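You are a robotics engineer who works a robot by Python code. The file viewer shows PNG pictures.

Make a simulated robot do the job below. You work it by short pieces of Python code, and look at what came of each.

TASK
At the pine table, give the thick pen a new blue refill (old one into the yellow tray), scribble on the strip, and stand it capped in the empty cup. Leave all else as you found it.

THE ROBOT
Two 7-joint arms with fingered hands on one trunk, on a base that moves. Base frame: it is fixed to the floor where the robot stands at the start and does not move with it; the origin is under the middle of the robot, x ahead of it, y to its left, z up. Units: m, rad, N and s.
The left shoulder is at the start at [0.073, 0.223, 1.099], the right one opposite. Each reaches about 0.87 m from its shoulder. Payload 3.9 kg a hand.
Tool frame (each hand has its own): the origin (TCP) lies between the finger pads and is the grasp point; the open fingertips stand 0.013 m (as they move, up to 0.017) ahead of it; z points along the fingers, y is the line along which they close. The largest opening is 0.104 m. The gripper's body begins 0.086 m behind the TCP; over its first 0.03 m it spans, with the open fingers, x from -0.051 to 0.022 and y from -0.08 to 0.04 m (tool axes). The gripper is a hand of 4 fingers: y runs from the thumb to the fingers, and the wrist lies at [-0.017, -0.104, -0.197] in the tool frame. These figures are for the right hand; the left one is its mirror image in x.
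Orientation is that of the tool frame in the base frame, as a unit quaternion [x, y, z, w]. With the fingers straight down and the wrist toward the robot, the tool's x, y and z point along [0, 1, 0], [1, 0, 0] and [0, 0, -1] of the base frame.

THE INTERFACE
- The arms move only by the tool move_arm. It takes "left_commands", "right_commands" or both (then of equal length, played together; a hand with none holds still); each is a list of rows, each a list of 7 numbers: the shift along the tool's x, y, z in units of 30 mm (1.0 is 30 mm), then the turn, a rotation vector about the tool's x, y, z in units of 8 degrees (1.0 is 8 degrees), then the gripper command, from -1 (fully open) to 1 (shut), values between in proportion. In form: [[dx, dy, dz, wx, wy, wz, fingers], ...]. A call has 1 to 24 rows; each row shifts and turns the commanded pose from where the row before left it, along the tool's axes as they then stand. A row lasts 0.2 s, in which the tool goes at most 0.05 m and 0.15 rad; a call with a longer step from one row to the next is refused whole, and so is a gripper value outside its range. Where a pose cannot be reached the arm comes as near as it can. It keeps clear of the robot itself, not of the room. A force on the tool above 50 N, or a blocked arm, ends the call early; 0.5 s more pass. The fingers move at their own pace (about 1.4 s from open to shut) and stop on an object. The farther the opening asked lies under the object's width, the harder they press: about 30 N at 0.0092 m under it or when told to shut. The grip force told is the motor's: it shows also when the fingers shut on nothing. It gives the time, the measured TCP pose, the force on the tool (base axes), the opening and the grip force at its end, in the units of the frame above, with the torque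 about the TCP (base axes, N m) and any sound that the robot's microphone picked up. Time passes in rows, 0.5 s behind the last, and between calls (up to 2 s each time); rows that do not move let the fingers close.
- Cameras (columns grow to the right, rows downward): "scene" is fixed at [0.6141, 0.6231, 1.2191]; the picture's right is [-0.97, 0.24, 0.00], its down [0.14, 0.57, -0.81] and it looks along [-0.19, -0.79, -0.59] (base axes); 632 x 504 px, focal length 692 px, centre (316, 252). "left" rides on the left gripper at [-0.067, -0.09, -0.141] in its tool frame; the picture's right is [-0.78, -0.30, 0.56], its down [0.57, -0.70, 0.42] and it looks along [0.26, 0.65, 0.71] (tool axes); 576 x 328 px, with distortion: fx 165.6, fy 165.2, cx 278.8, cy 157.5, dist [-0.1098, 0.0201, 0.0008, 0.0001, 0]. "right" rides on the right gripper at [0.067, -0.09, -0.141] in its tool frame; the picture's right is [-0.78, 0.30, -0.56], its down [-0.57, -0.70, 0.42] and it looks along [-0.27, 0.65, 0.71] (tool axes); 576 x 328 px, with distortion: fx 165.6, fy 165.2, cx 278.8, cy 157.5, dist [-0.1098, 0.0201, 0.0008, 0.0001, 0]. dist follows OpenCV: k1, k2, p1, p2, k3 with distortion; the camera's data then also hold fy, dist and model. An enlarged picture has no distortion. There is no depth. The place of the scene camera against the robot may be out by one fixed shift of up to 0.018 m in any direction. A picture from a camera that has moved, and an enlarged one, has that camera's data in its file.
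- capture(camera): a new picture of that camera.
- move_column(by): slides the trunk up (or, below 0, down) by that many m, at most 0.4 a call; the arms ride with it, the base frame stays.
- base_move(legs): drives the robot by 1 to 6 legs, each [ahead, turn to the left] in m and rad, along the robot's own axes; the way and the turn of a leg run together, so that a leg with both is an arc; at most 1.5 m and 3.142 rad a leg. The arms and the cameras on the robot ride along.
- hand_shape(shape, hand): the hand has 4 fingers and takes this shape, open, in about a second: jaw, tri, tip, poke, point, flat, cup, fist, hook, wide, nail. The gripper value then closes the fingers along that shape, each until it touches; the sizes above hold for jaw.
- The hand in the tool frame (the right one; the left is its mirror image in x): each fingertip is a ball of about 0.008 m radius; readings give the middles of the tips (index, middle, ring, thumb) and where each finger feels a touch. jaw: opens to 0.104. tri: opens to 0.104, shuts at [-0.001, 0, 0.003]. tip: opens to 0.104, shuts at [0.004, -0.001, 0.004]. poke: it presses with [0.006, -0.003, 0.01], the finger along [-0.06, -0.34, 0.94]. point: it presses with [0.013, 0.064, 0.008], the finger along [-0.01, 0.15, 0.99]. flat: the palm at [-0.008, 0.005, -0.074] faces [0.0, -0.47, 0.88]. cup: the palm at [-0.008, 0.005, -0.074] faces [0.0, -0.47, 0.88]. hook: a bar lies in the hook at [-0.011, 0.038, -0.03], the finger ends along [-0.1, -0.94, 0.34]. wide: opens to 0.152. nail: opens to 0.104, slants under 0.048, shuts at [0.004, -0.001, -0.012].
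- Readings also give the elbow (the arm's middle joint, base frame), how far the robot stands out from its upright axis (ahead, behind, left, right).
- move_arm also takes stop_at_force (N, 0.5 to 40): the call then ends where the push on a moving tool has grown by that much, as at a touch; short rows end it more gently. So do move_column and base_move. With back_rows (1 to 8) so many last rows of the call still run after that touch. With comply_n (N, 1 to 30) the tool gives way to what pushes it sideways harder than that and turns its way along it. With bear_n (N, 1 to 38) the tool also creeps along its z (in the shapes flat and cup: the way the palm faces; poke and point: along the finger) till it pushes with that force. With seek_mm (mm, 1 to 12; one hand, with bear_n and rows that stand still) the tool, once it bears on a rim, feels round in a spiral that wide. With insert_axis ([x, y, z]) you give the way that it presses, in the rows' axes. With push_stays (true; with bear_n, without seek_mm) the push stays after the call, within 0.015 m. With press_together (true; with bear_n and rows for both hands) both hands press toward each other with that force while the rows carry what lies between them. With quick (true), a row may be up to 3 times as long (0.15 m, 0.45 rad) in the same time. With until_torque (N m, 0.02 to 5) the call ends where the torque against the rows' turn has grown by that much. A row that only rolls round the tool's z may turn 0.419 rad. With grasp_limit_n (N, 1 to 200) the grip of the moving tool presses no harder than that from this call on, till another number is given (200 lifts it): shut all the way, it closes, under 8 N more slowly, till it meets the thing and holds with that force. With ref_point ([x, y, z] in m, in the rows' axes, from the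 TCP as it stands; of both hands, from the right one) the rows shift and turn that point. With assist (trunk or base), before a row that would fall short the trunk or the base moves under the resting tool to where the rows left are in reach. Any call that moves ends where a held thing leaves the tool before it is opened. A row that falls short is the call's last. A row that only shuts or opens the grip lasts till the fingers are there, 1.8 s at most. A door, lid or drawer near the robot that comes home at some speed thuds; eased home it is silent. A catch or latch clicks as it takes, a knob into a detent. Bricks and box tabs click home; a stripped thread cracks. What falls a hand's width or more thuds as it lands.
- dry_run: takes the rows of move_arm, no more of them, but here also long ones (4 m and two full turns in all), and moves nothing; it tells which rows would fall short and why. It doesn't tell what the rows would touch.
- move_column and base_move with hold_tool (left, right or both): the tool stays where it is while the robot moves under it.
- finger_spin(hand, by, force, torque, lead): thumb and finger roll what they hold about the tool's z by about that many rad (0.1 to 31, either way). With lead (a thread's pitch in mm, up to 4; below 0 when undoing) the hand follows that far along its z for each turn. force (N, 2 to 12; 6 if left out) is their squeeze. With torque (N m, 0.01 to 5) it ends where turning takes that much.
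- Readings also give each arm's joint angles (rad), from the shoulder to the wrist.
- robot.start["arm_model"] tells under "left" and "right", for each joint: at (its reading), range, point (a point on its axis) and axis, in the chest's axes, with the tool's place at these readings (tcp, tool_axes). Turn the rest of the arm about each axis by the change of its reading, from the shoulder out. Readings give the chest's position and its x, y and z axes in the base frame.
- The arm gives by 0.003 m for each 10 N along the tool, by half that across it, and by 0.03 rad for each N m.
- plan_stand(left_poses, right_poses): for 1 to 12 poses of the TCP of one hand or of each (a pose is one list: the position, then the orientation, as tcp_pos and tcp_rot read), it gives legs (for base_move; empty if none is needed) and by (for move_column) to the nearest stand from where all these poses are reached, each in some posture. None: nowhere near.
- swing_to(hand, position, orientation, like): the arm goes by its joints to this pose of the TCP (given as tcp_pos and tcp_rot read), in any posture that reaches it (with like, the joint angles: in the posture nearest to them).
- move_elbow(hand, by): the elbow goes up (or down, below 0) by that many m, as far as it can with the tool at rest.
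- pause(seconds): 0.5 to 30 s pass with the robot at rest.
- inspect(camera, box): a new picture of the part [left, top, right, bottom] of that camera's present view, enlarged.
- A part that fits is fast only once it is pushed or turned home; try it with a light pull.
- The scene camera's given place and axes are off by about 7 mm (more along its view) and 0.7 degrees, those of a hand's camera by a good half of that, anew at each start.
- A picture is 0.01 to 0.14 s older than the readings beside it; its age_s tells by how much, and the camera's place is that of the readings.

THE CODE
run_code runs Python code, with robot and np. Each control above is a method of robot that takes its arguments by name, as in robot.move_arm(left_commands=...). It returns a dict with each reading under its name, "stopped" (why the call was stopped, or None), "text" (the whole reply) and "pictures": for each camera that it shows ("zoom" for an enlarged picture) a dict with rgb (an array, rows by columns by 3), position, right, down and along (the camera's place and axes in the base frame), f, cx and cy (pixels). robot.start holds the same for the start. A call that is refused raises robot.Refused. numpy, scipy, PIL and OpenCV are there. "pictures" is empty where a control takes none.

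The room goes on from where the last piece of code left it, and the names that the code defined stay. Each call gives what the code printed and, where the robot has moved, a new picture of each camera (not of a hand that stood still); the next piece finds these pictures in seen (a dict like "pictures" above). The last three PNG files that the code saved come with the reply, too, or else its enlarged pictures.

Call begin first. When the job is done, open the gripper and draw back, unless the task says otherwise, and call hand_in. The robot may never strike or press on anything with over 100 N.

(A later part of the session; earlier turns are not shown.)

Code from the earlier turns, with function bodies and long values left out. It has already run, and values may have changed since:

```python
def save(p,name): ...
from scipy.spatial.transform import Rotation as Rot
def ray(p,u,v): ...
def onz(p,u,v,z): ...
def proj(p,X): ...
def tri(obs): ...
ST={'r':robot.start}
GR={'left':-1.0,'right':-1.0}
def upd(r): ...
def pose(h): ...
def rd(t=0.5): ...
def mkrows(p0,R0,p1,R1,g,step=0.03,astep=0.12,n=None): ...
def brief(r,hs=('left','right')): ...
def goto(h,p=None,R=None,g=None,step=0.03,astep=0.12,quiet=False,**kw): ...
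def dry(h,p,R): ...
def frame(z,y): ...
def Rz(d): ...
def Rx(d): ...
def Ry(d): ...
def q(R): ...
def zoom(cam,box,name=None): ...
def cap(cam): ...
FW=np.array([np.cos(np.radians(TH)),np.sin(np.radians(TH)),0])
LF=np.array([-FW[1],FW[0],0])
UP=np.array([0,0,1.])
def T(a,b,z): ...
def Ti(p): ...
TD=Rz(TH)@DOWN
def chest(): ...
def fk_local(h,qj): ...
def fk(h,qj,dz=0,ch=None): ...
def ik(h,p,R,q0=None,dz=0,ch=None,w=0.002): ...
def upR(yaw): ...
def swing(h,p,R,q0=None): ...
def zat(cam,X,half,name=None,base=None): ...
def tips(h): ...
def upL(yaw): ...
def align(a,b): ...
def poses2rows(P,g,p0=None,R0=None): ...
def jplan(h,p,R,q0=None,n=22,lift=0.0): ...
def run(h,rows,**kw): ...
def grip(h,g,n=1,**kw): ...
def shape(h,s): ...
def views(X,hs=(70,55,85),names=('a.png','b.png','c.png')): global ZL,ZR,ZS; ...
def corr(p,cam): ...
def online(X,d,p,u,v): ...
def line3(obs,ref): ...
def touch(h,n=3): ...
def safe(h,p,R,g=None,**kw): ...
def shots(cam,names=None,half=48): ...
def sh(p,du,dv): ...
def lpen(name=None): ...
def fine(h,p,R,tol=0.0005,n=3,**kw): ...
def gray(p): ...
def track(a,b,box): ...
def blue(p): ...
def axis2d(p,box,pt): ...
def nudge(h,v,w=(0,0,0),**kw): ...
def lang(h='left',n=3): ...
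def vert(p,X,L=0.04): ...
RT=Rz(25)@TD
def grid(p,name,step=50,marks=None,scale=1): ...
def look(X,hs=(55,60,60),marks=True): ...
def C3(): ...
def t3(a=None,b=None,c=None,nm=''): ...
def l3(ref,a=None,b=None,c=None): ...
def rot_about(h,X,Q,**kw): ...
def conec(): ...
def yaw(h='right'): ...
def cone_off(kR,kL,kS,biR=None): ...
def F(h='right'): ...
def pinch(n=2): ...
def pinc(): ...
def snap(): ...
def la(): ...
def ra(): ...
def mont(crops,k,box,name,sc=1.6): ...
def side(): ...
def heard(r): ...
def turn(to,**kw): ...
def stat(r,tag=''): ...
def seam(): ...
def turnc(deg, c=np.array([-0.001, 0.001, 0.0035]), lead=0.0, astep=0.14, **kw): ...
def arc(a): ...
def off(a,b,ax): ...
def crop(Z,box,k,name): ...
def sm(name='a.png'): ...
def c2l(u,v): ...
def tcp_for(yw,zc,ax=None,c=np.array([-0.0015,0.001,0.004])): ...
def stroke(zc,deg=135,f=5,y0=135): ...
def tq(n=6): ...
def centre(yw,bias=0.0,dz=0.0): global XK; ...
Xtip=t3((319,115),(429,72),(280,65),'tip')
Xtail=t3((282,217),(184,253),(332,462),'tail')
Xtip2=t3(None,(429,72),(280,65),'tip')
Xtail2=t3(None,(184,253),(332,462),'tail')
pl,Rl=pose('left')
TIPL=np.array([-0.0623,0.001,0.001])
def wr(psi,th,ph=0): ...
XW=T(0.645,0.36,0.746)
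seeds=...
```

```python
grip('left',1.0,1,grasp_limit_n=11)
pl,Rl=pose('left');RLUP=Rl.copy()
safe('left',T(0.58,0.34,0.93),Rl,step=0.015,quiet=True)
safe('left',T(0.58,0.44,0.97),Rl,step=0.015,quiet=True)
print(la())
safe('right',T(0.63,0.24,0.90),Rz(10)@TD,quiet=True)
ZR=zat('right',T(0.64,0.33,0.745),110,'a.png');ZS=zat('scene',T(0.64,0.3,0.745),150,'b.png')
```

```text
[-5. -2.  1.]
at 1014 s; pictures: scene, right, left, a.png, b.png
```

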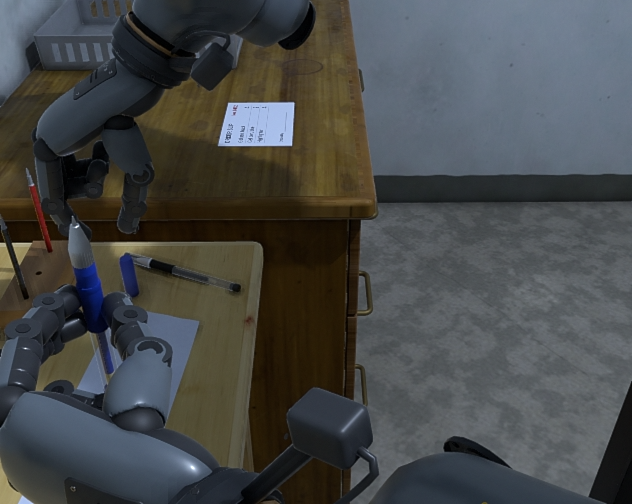

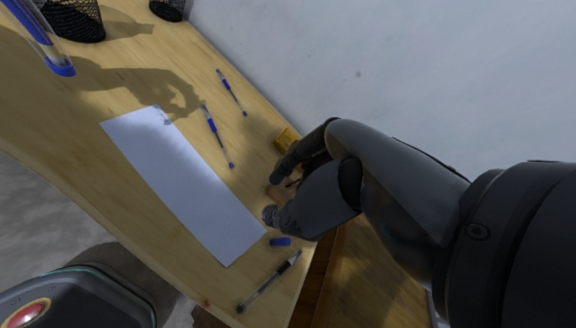

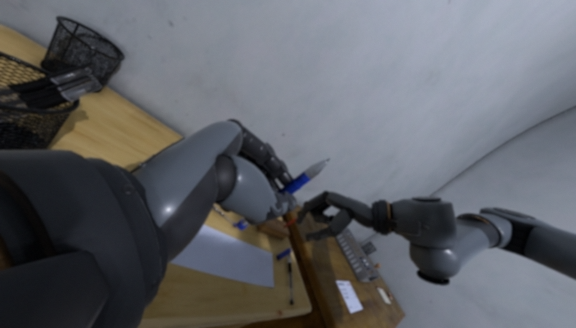

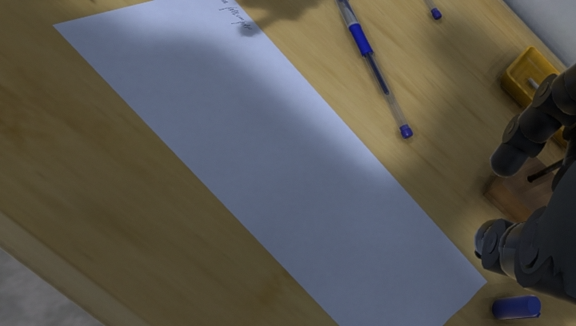

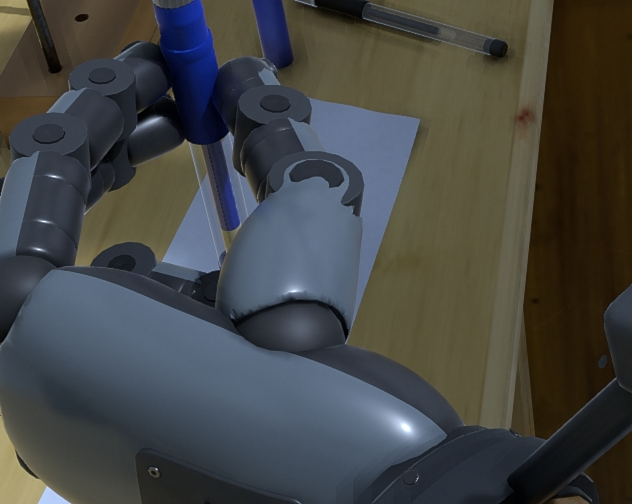

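```python
P=seen['right']
for uv in ((100,123),(157,105),(267,232),(226,268)):print(Ti(onz(P,*uv,0.745)))
S0=robot.start['pictures']['scene'];crop(S0,(0,230,300,504),3,'a.png')
```

```text
[0.5998 0.4928 0.745 ]
[0.6924 0.4797 0.745 ]
[0.6482 0.1604 0.745 ]
[0.5592 0.1925 0.745 ]
at 1014 s; pictures: a.png
```

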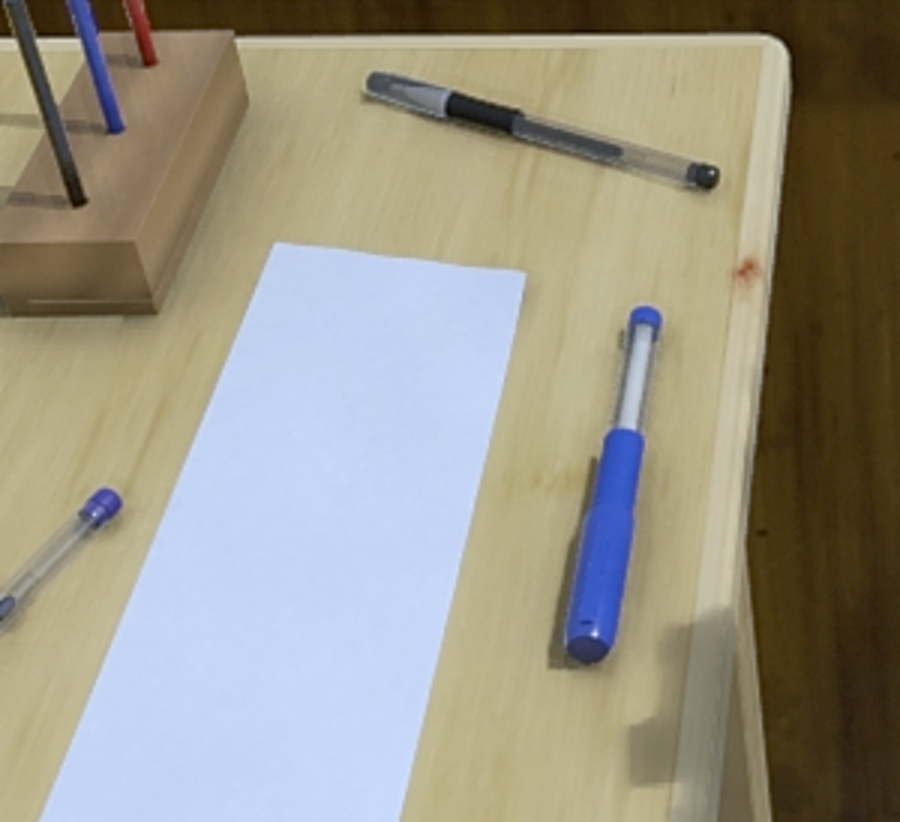

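```python
shape('right','poke')
r=rd();print(r['right_fingertips'],r['right_shape'])
RP=Rz(10)@TD;PK=np.array([0.006,-0.003,0.01])
safe('right',T(0.625,0.238,0.775)-RP@PK,RP,step=0.02,quiet=True)
safe('left',T(0.58,0.50,0.97),pose('left')[1],step=0.015,quiet=True)
r=goto('right',T(0.625,0.238,0.738)-RP@PK,RP,step=0.003,stop_at_force=1.5)
print(rd()['right_mean force'],Ti(pose('right')[0]+RP@PK),ST['r'].get('right_touch'))
```

```text
[[0.0062, -0.0115, -0.002], [-0.011, -0.0036, -0.0449], [-0.0299, -0.0068, -0.053], [0.0181, -0.0005, -0.0348]] poke
right p [0.6638 0.0941 0.7515] q [0.722 0.692 0.001 0.   ] F [-1.6, -0.7, 4.8] T [0.08, 0.08, 0.04] gap 0.0 gf 0.1
STOPPED stopped in row 13 (right hand): the force on the tool changed by as much as was asked; the commanded pose now lies on the row's line, as far along as the tool got
  > left_touch: [[-0.0081, 0.0067, 0.0048], [0.0105, 0.0052, 0.0039], -, [0.0, -0.0057, 0.0033]]
  > right_touch: [[0.0099, -0.0116, 0.0067], -, -, -]
  err mm [-0.3115  0.8227  3.5   ] deg 0.17
[-1.47, 0.07, 5.62] [0.6238 0.2389 0.7435] [[0.0104, -0.0056, 0.0091], None, None, None]
at 1023 s; pictures: scene, right, left
```

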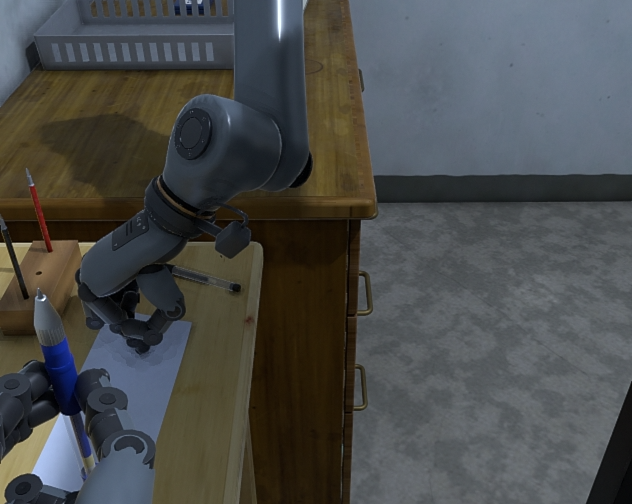

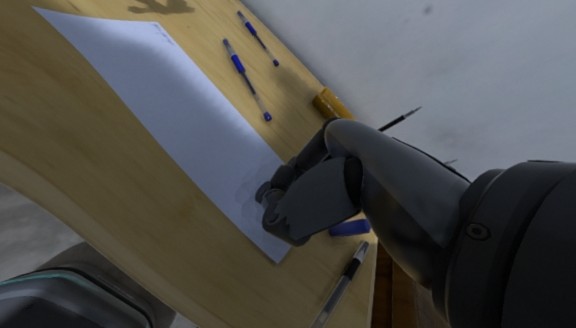

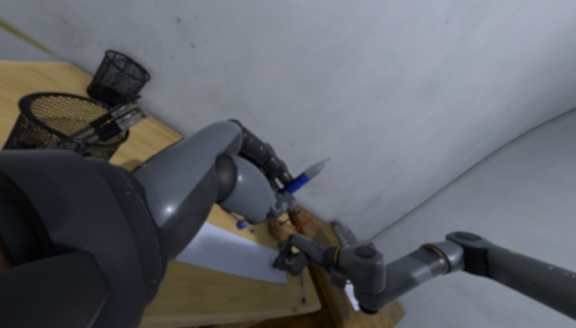

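```python
r=rd();print(r['right_fingertips'],r['right_mean force'])
for k in range(3):
    if rd()['right_mean force'][2]<3.2:break
    nudge('right',0.0008*UP)
print(rd()['right_mean force'])
p,R=pose('right')
r=goto('right',p+0.013*FW,R,step=0.002)
print(rd()['right_mean force'])
S=cap('scene');crop(S,(0,230,300,504),3,'a.png')
```

```text
[[0.0072, 0.0056, 0.0046], [-0.011, -0.0036, -0.0449], [-0.0299, -0.0068, -0.053], [0.0079, -0.0028, -0.0376]] [-3.42, -0.43, 11.37]
[0.62, -0.43, 2.7]
right p [0.675  0.0916 0.7559] q [0.72  0.694 0.001 0.   ] F [-1.3, -0.1, 4.5] T [0.0, -0.01, 0.03] gap 0.0 gf 0.0
  > left_touch: [[-0.0075, 0.0069, 0.0042], [0.0108, 0.0058, 0.0043], -, [0.0002, -0.0061, 0.0031]]
  > right_touch: [[0.0111, 0.0013, 0.0115], -, -, -]
  err mm [-0.7016  0.0694  1.6   ] deg 0.11
[-1.58, 0.34, 5.09]
at 1030 s; pictures: scene, right, a.png
```

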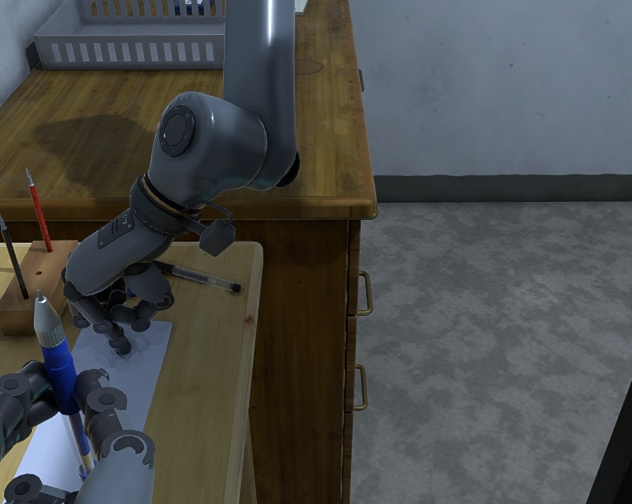

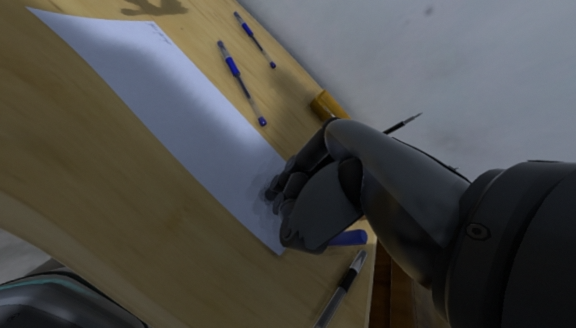

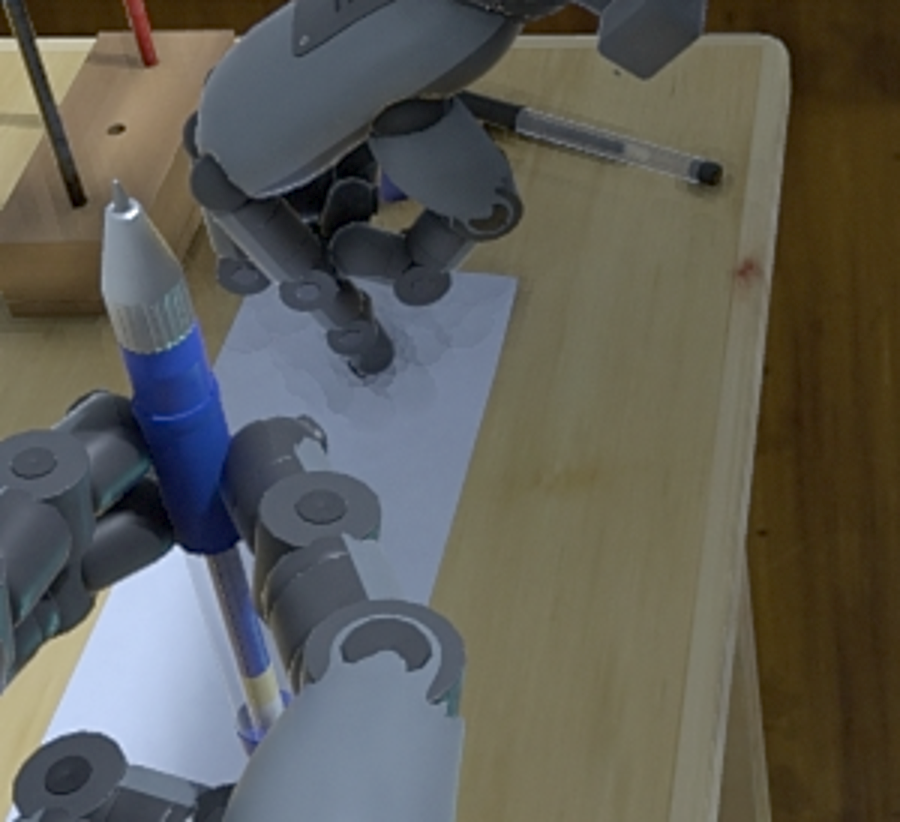

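```python
RW=wr(-30,25)
pW=T(0.64,0.40,0.90)-RW@TIPL
print(Ti(pW))
rows=jplan('left',pW,RW,q0=np.array([0.35,0.78,-1.15,1.43,-0.28,0.45,-0.44]),n=24,lift=0.0)
A=np.array(rows);print(np.linalg.norm(A[:,:3],axis=1).max()*30,np.linalg.norm(A[:,3:6],axis=1).max()*np.radians(8))
# clearance of camera along the way
p,R=pose('left');
for k,row in enumerate(rows):
    p=p+R@(np.array(row[:3])*0.03);R=R@Rot.from_rotvec(np.array(row[3:6])*np.radians(8)).as_matrix()
    if k%3==2:print(k,Ti(p).round(3),'cam',Ti(p+R@np.array([-0.067,-0.09,-0.141])).round(3),'wrist',Ti(p+R@np.array([0.017,-0.104,-0.197])).round(3))
print(robot.dry_run(left_commands=rows)['text'].split('\n')[0])
```

```text
[0.6625 0.3882 0.9569]
ik [ 0.36  1.16 -0.98  1.87 -0.49  0.41  0.02] 0.0 0.64 [0.31 0.78 1.15]
5.7987931593207795 0.12368240290346966
2 [0.591 0.486 0.968] cam [0.476 0.612 1.028] wrist [0.488 0.684 0.958]
5 [0.601 0.472 0.967] cam [0.484 0.597 1.023] wrist [0.519 0.68  0.975]
8 [0.611 0.458 0.965] cam [0.492 0.584 1.014] wrist [0.544 0.669 0.995]
11 [0.621 0.444 0.963] cam [0.501 0.572 1.001] wrist [0.561 0.653 1.016]
14 [0.632 0.43  0.962] cam [0.513 0.563 0.987] wrist [0.571 0.633 1.034]
17 [0.642 0.416 0.96 ] cam [0.529 0.556 0.974] wrist [0.574 0.61  1.047]
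20 [0.652 0.402 0.959] cam [0.549 0.55  0.962] wrist [0.571 0.587 1.055]
23 [0.663 0.388 0.957] cam [0.572 0.544 0.956] wrist [0.566 0.564 1.056]
every row is in reach
at 1030 s; pictures: scene
```

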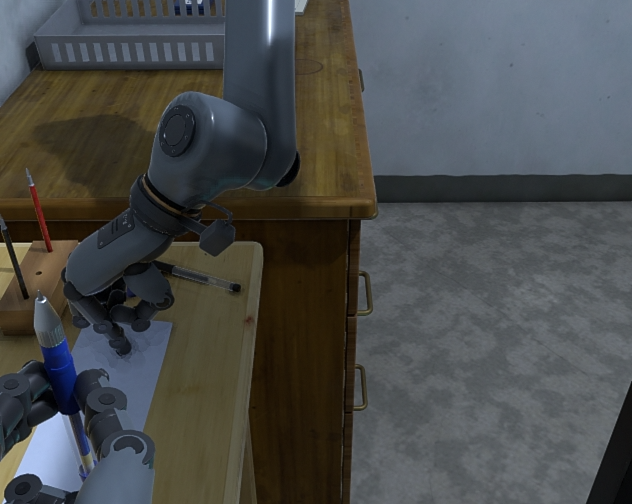

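```python
r=upd(robot.move_arm(left_commands=rows));brief(r,('left',));print(r['left_joint angles'],r['stopped'],la())
r=goto('left',pW,RW,quiet=True)
safe('left',T(0.64,0.39,0.79)-RW@TIPL,RW,step=0.012)
print(la(),rd()['right_mean force'])
look(T(0.64,0.39,0.785),(60,70,100))
```

```text
left p [0.7299 0.2391 0.9571] q [ 0.787 -0.302  0.503  0.191] F [-1.6, 0.4, 0.3] T [0.01, 0.0, -0.01] gap 0.0065 gf 10.9
  > left_touch: [[-0.0078, 0.007, 0.0039], [0.0112, 0.0043, 0.0037], -, [-0.0001, -0.006, 0.0027]]
  > right_touch: [[0.0107, 0.0025, 0.0104], -, -, -]
[0.38, 1.18, -1.016, 1.89, -0.424, 0.382, -0.037] None [ 1. -3. -5.]
left p [0.7291 0.2275 0.8471] q [ 0.786 -0.303  0.501  0.198] F [0.5, -0.1, 0.9] T [-0.01, 0.01, 0.02] gap 0.0065 gf 10.6
  > left_touch: [[-0.0072, 0.0073, 0.0043], [0.0109, 0.0048, 0.0041], -, [-0.0001, -0.0058, 0.0036]]
  > right_touch: [[0.0113, 0.0026, 0.0101], -, -, -]
  err mm [ 1.2325 -0.8381  0.2144] deg 0.5
[6. 1. 3.] [-1.37, 0.2, 6.14]
at 1040 s; pictures: scene, left, a.png, b.png, c.png
```

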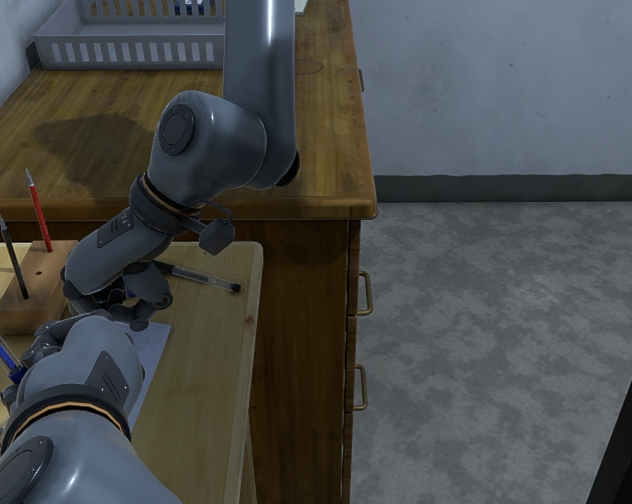

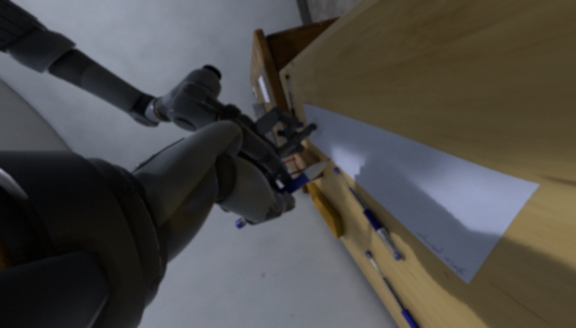

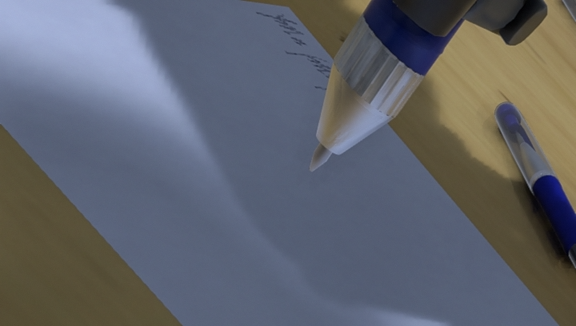

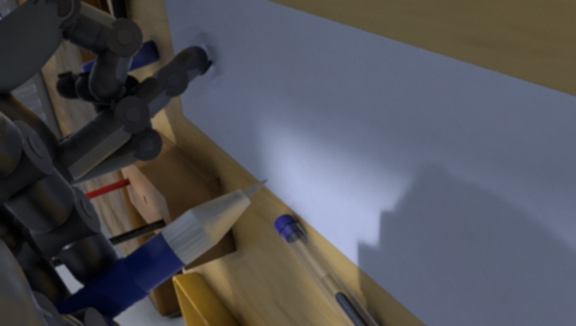

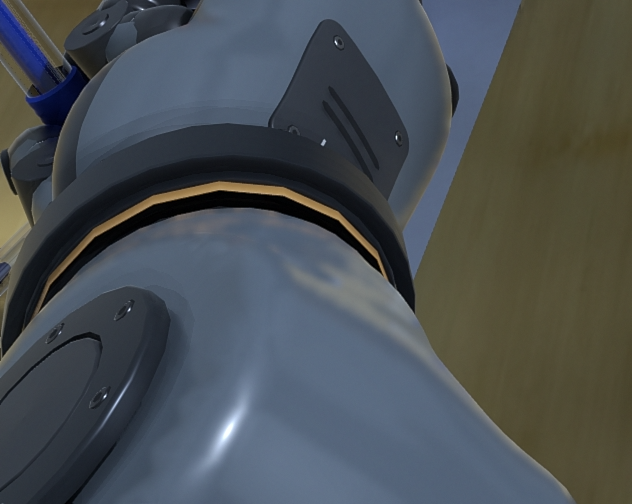

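```python
t3((311,171),(267,180),None,'tip');pl,Rl=pose('left');print(Ti(pl+Rl@TIPL))
goto('left',T(0.628,0.41,0.755)-RW@TIPL,RW,step=0.008,quiet=True)
r=goto('left',T(0.628,0.41,0.738)-RW@TIPL,RW,step=0.001,stop_at_force=1.5)
r=rd();pl,Rl=pose('left');print(r['left_mean force'],Ti(pl+Rl@TIPL),la())
look(T(0.635,0.39,0.75),(60,60,0))
```

```text
tip [0.6396 0.3891 0.7904] res [1.1 1.1] in right [152.8  26.2 -32.7]
[0.641  0.3889 0.7906]
left p [0.7216 0.2517 0.8015] q [ 0.786 -0.304  0.503  0.192] F [-0.2, -0.5, 0.7] T [0.03, 0.02, 0.01] gap 0.0063 gf 10.8
STOPPED stopped in row 12 (left hand): the force on the tool changed by as much as was asked; the commanded pose now lies on the row's line, as far along as the tool got
  > left_touch: [[-0.0082, 0.0073, 0.0042], [0.011, 0.0061, 0.004], -, [-0.0005, -0.0062, 0.003]]
  err mm [1.1964 1.2646 6.6144] deg 0.31
[0.16, -0.16, 0.49] [0.6293 0.4117 0.7444] [-8. -4.  3.]
at 1045 s; pictures: scene, left, a.png, b.png
```

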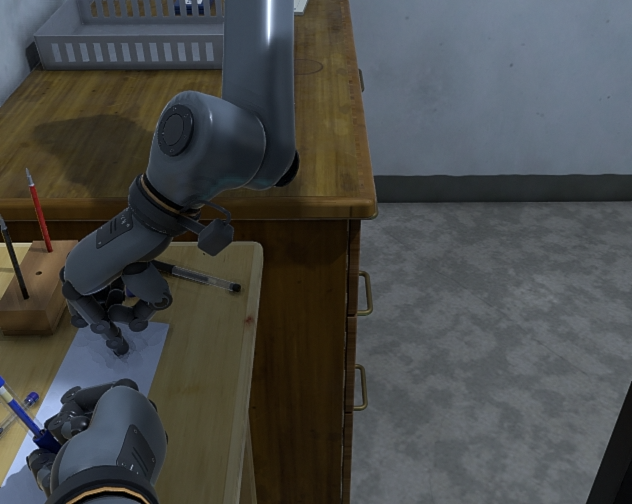

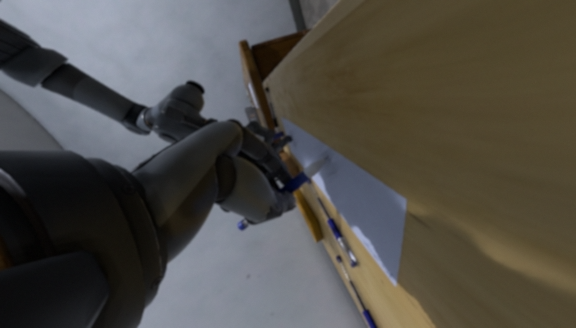

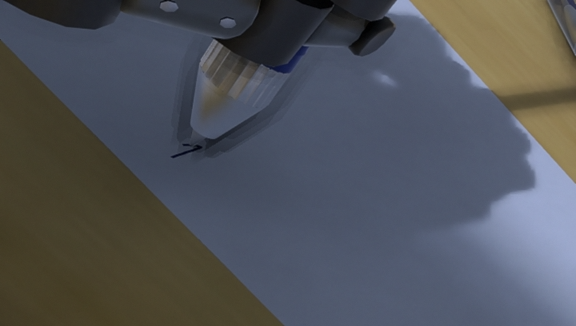

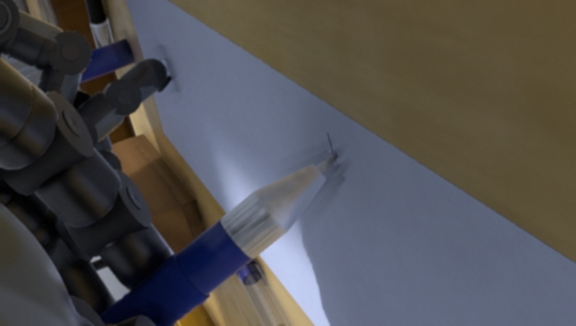

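```python
pl,Rl=pose('left');t0=Ti(pl+Rl@TIPL)
zs=0.7432
pts=[(0.655,0.402),(0.632,0.394),(0.657,0.386),(0.632,0.378)]
def scrib(pts,zs):
    pl,Rl=pose('left');prev=Ti(pl+Rl@TIPL)[:2];P=[]
    for q_ in pts:
        q_=np.array(q_)
        for s in np.linspace(0,1,6)[1:]:
            x=prev+(q_-prev)*s;P.append((T(x[0],x[1],zs)-RW@TIPL,RW))
        prev=q_
    rows=poses2rows(P,GR['left'],pl,Rl)
    r=upd(robot.move_arm(left_commands=rows));print(r['stopped'],r['left_contact_force'],heard(r));return r
r=scrib(pts,zs)
r=rd();pl,Rl=pose('left');print(r['left_mean force'],Ti(pl+Rl@TIPL),la())
look(T(0.64,0.39,0.75),(60,60,0))
```

```text
None [0.2, 1.0, 0.7] []
[0.18, -0.32, 0.76] [0.6314 0.3764 0.7444] [  2. -13.   5.]
at 1050 s; pictures: scene, left, a.png, b.png
```

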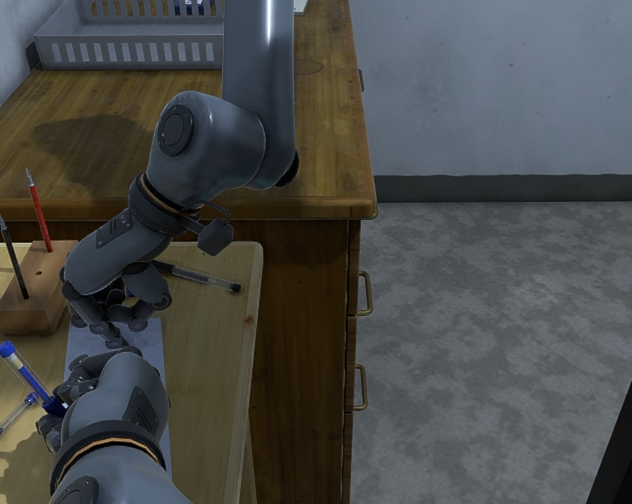

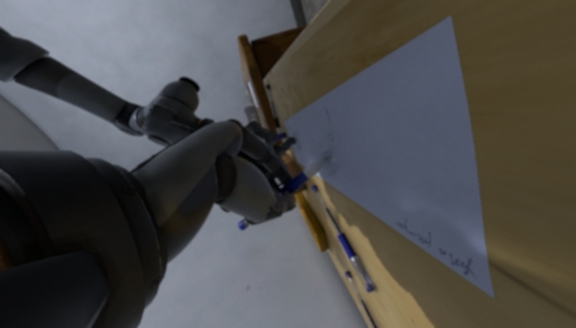

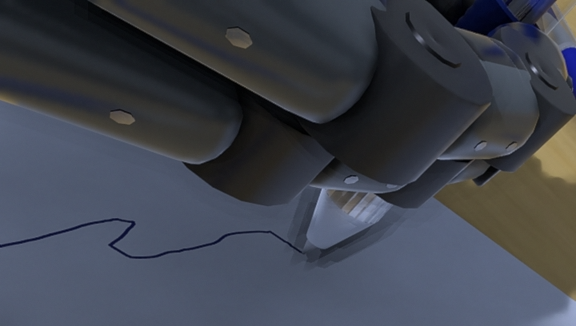

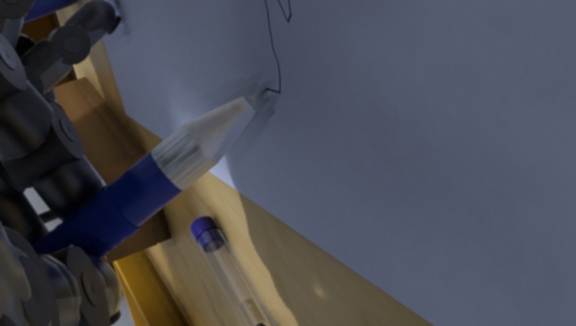

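```python
pl,Rl=pose('left')
goto('left',pl+0.015*UP,Rl,step=0.005,quiet=True)
safe('left',T(0.66,0.42,0.88)-RW@TIPL,RW,step=0.02,quiet=True)
r=rd();print(r['right_mean force'],r['right_torque'],r['right_fingertips'],r.get('right_touch'))
save(cap('right'),'a.png');ZL=zat('left',T(0.6,0.36,0.745),120,'b.png')
```

```text
[0.22, -0.2, 1.82] [-0.01, 0.01, -0.03] [[0.0069, -0.0006, 0.0023], [-0.011, -0.0036, -0.0449], [-0.0299, -0.0068, -0.053], [0.0067, -0.0036, -0.0394]] None
at 1054 s; pictures: scene, left, a.png, b.png
```

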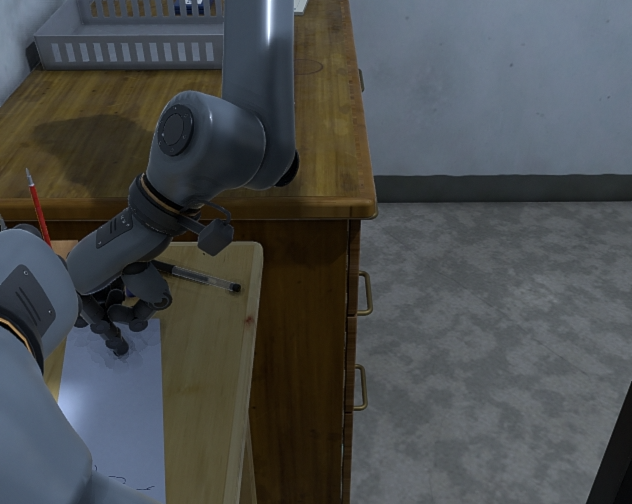

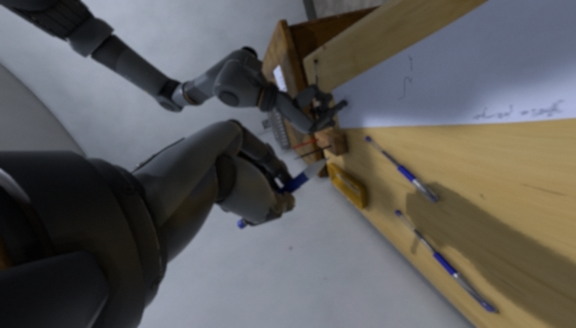

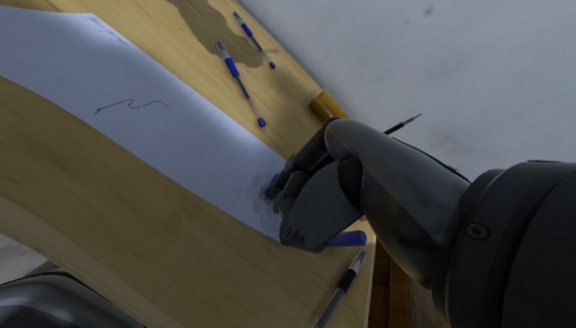

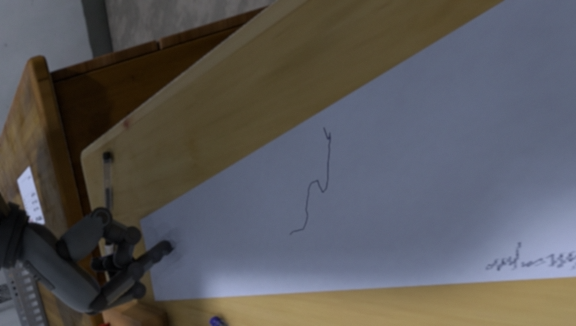

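```python
p,R=pose('right')
goto('right',p+0.05*UP,R,step=0.008,quiet=True)
safe('left',T(0.66,0.52,0.92)-RW@TIPL,RW,step=0.02,quiet=True)
safe('right',T(0.63,0.22,0.87),Rz(60)@TD,quiet=True)
grip('right',-1,1,grasp_limit_n=30)
shape('right','tri');grip('right',-0.3,3)
r=rd();print(r['right_fingertips'])
S=cap('scene');crop(S,(0,230,300,504),3,'a.png')
```

```text
[[0.0111, 0.0419, 0.0039], [-0.0115, 0.0425, 0.0031], [-0.0301, -0.0067, -0.0535], [0.0004, -0.0415, 0.003]]
at 1063 s; pictures: scene, right, left, a.png
```

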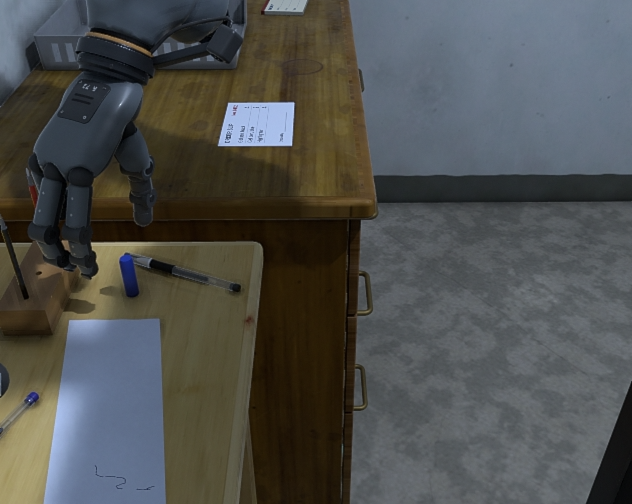

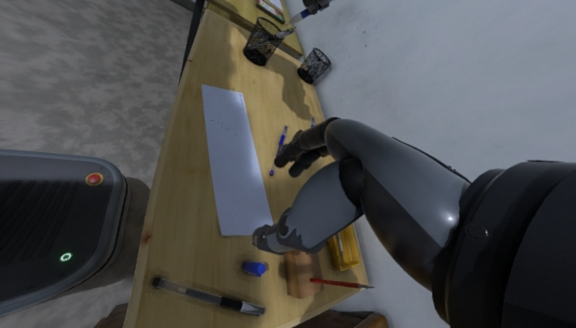

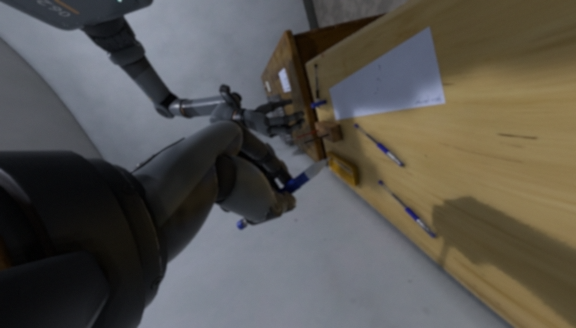

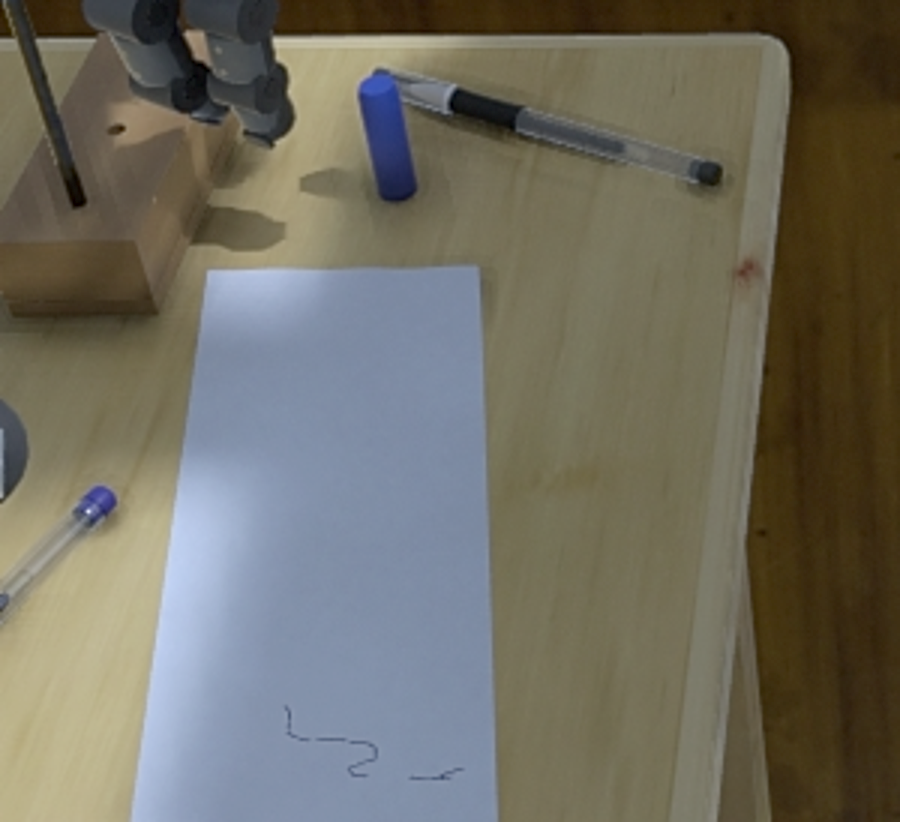

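```python
def spose(S,fr,nr,fl,nl):
    Sc=corr(S,'scene');P=[Ti(onz(Sc,u/3,230+v/3,0.745))[:2] for u,v in (fr,nr,fl,nl)]
    o=(P[0]+P[1])/2;d1=(P[2]-P[0]);d2=(P[3]-P[1]);d=d1/np.linalg.norm(d1)+d2/np.linalg.norm(d2)
    return o,np.degrees(np.arctan2(d[1],d[0]))
o0,a0=spose(S0,(274,242),(525,271),(41,820),(402,820))
o1,a1=spose(S,(206,269),(479,265),(133,820),(498,820))
print(o0,a0,o1,a1)
def onstrip(o,a,s):return o+s*np.array([np.cos(np.radians(a)),np.sin(np.radians(a))])
c1=onstrip(o1,a1,0.075);c0=onstrip(o0,a0,0.075);print(c1,c0)
R1=Rz(a1-8)@TD
safe('right',T(c1[0],c1[1],0.87),R1,quiet=True)
safe('right',T(c1[0],c1[1],0.775),R1,step=0.015,quiet=True)
print(rd()['right_joint angles'])
```

```text
[0.6388 0.1833] 88.9691837365772 [0.6571 0.1884] 100.03773026660275
[0.644  0.2623] [0.6402 0.2583]
[1.321, 0.672, -2.211, 1.375, 0.045, 0.37, 1.087]
at 1067 s; pictures: scene, right
```

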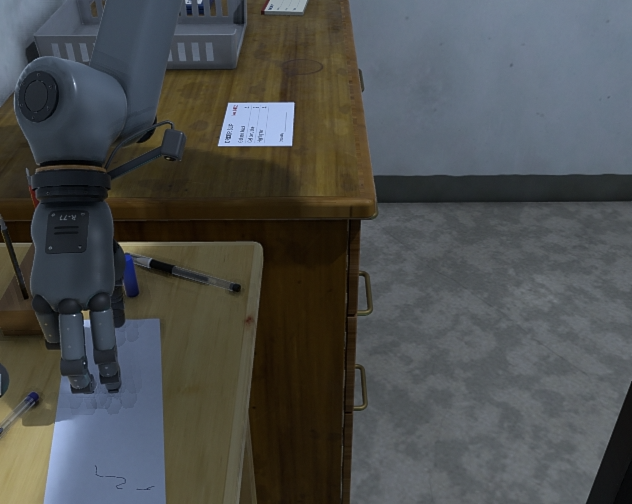

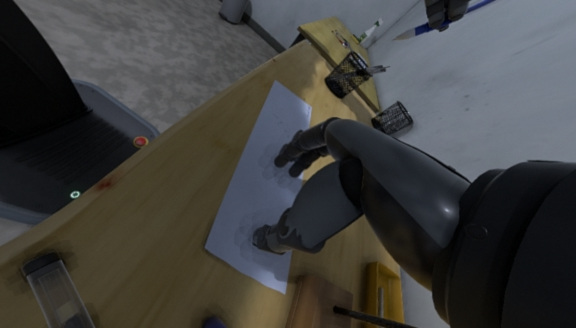

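```python
r=goto('right',T(c1[0],c1[1],0.750),R1,step=0.002,stop_at_force=4)
r=rd();print(r['right_mean force'],r['right_torque'],r.get('right_touch'),r['right_fingertips'],Ti(pose('right')[0]))
```

```text
right p [0.6847 0.1185 0.7585] q [0.089 0.996 0.    0.001] F [-0.4, -0.7, 2.5] T [0.14, 0.01, 0.02] gap 0.0678 gf 0.2
STOPPED stopped in row 11 (right hand): the force on the tool changed by as much as was asked; the commanded pose now lies on the row's line, as far along as the tool got
  > left_touch: [[-0.0079, 0.0073, 0.0045], [0.0107, 0.0062, 0.0037], -, [-0.0004, -0.0056, 0.0033]]
  err mm [-0.3962 -0.5615  8.5   ] deg 0.12
[-0.14, 0.19, 2.5] [0.1, -0.07, 0.01] None [[0.0111, 0.0404, 0.0048], [-0.0115, 0.0425, 0.0031], [-0.0301, -0.0067, -0.0535], [0.0004, -0.0415, 0.003]] [0.6437 0.2616 0.7585]
at 1070 s; pictures: scene, right
```

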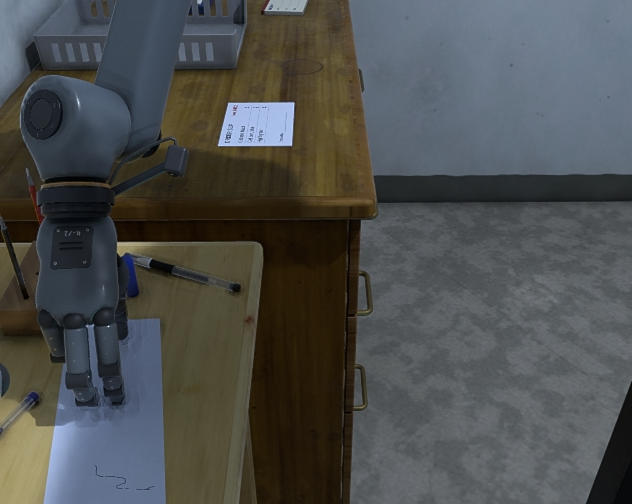

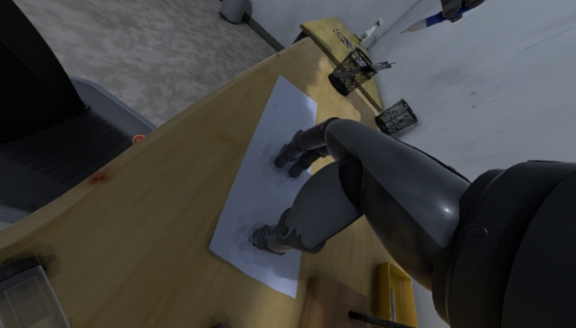

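```python
def cop(n=4):
    Fs=[];Ts=[]
    for i in range(n):
        r=rd();Fs.append(r['right_mean force']);Ts.append(r['right_torque'])
    p,R=pose('right');f=R.T@np.mean(Fs,0);t=R.T@np.mean(Ts,0)
    # contact at z=0.013
    y=(t[0]+0.013*f[1])/f[2];x=(0.013*f[0]-t[1])/f[2]
    print('F',np.mean(Fs,0).round(1),'cop x %.3f y %.3f'%(x,y));return -f[2],x,y
for k in range(7):
    f,x,y=cop()
    if abs(y)<0.015 and 4<f<9:break
    p,R=pose('right')
    if y>0.015:
        X=p+R@np.array([0,0.042,0.013]);Q=Rot.from_rotvec(R[:,0]*np.radians(-0.8)).as_matrix()
        assert (Q@(R@np.array([0,-0.084,0])))[2]<(R@np.array([0,-0.084,0]))[2]
        rot_about('right',X,Q)
    elif y<-0.015:
        X=p+R@np.array([0,-0.042,0.013]);Q=Rot.from_rotvec(R[:,0]*np.radians(0.6)).as_matrix()
        rot_about('right',X,Q)
    else: nudge('right',(-0.0008 if f<4 else 0.0008)*UP)
print(ST['r']['right_fingertips'])
```

```text
F [-0.4  0.5  2.5] cop x -0.004 y 0.039
F [-0.3 -0.1  2.2] cop x -0.007 y 0.003
F [-0.2  0.1  4.6] cop x -0.007 y -0.011
[[0.0111, 0.0404, 0.0048], [-0.0114, 0.0417, 0.0036], [-0.0301, -0.0067, -0.0535], [0.0003, -0.0433, 0.0028]]
at 1077 s; pictures: scene
```

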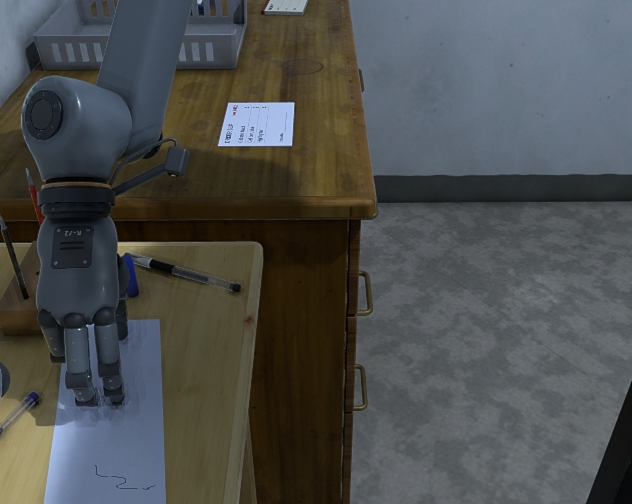

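```python
nudge('right',-0.0006*UP)
p,R=pose('right')
dv=T(*(c0-c1),0)-T(0,0,0)
r=goto('right',p+dv,Rz(a0-a1)@R,step=0.001,astep=0.025)
cop()
S=cap('scene');crop(S,(0,230,300,504),3,'a.png')
```

```text
right p [0.6812 0.1158 0.7572] q [0.184 0.983 0.006 0.003] F [1.6, 0.4, 4.5] T [-0.2, 0.08, 0.04] gap 0.0679 gf 0.0
  > left_touch: [[-0.0081, 0.0072, 0.004], [0.0116, 0.0059, 0.0036], -, [-0.0006, -0.006, 0.0037]]
  > right_touch: [-, -, -, [0.0038, -0.0489, 0.0117]]
  err mm [ 0.5125 -0.3334 -0.9   ] deg 0.09
F [0.6 0.2 4.9] cop x 0.000 y -0.036
at 1082 s; pictures: scene, right, a.png
```

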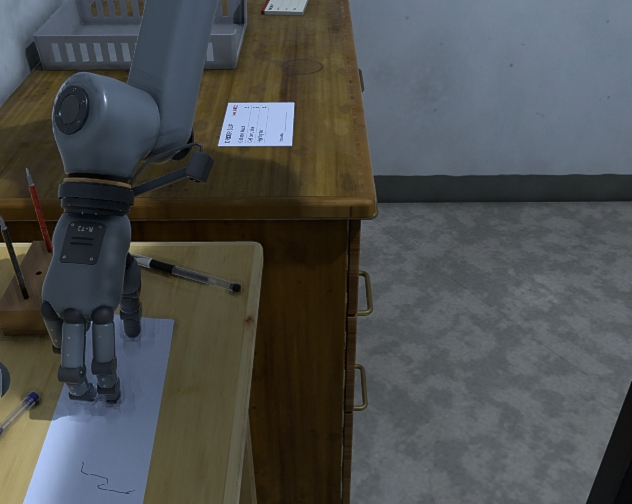

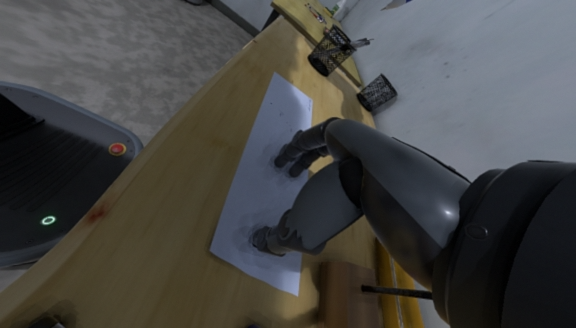

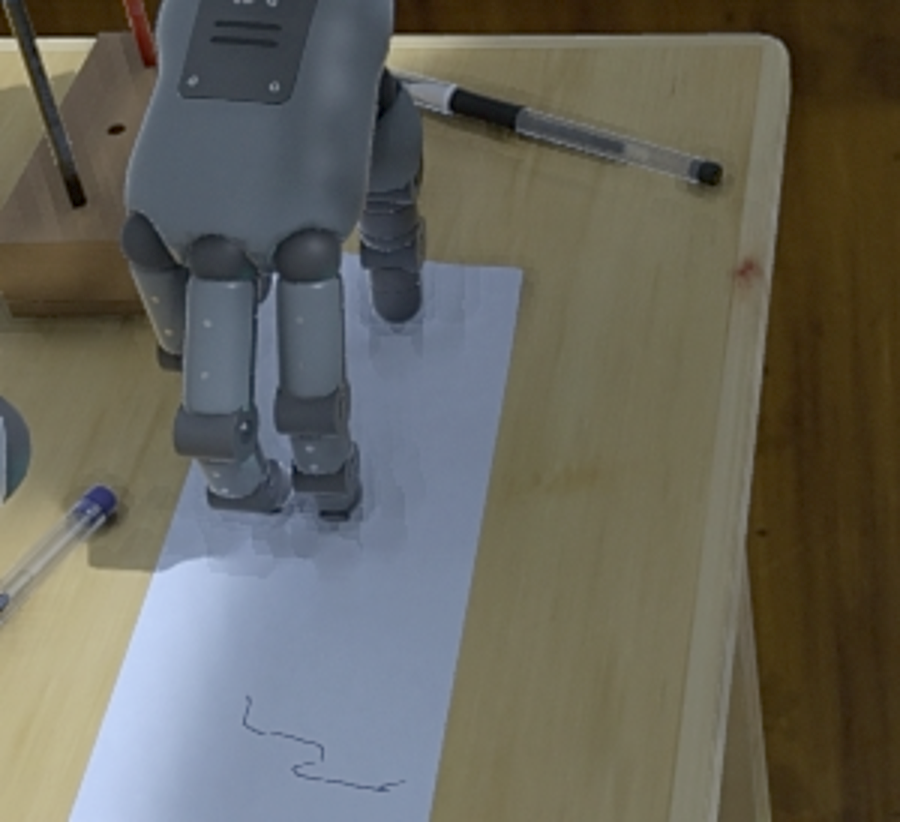

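```python
def balance(lo=6,hi=11,n=8):
    for k in range(n):
        f,x,y=cop()
        if abs(y)<0.015 and lo<f<hi:break
        p,R=pose('right')
        if y>0.015:
            X=p+R@np.array([0,0.042,0.013]);rot_about('right',X,Rot.from_rotvec(R[:,0]*np.radians(-0.6)).as_matrix())
        elif y<-0.015:
            X=p+R@np.array([0,-0.042,0.013]);rot_about('right',X,Rot.from_rotvec(R[:,0]*np.radians(0.6)).as_matrix())
        else: nudge('right',(-0.0007 if f<lo else 0.0008)*UP)
balance()
p,R=pose('right')
rot_about('right',p+R@np.array([0,-0.06,0]),Rz(-2.6),astep=0.015)
balance()
S=cap('scene');crop(S,(0,230,300,504),3,'a.png')
```

```text
F [-0.4 -0.2  5.6] cop x -0.001 y -0.031
F [-0.1  0.1  5.1] cop x -0.005 y 0.011
F [0.5 1.1 6.7] cop x -0.006 y -0.006
F [-1.3  0.4  6.4] cop x -0.008 y 0.024
F [-1.9  0.8  8.7] cop x -0.001 y -0.016
F [-1.   0.4  8.8] cop x -0.009 y 0.021
F [-0.9  0.2  8.9] cop x -0.002 y -0.012
at 1102 s; pictures: scene, a.png
```

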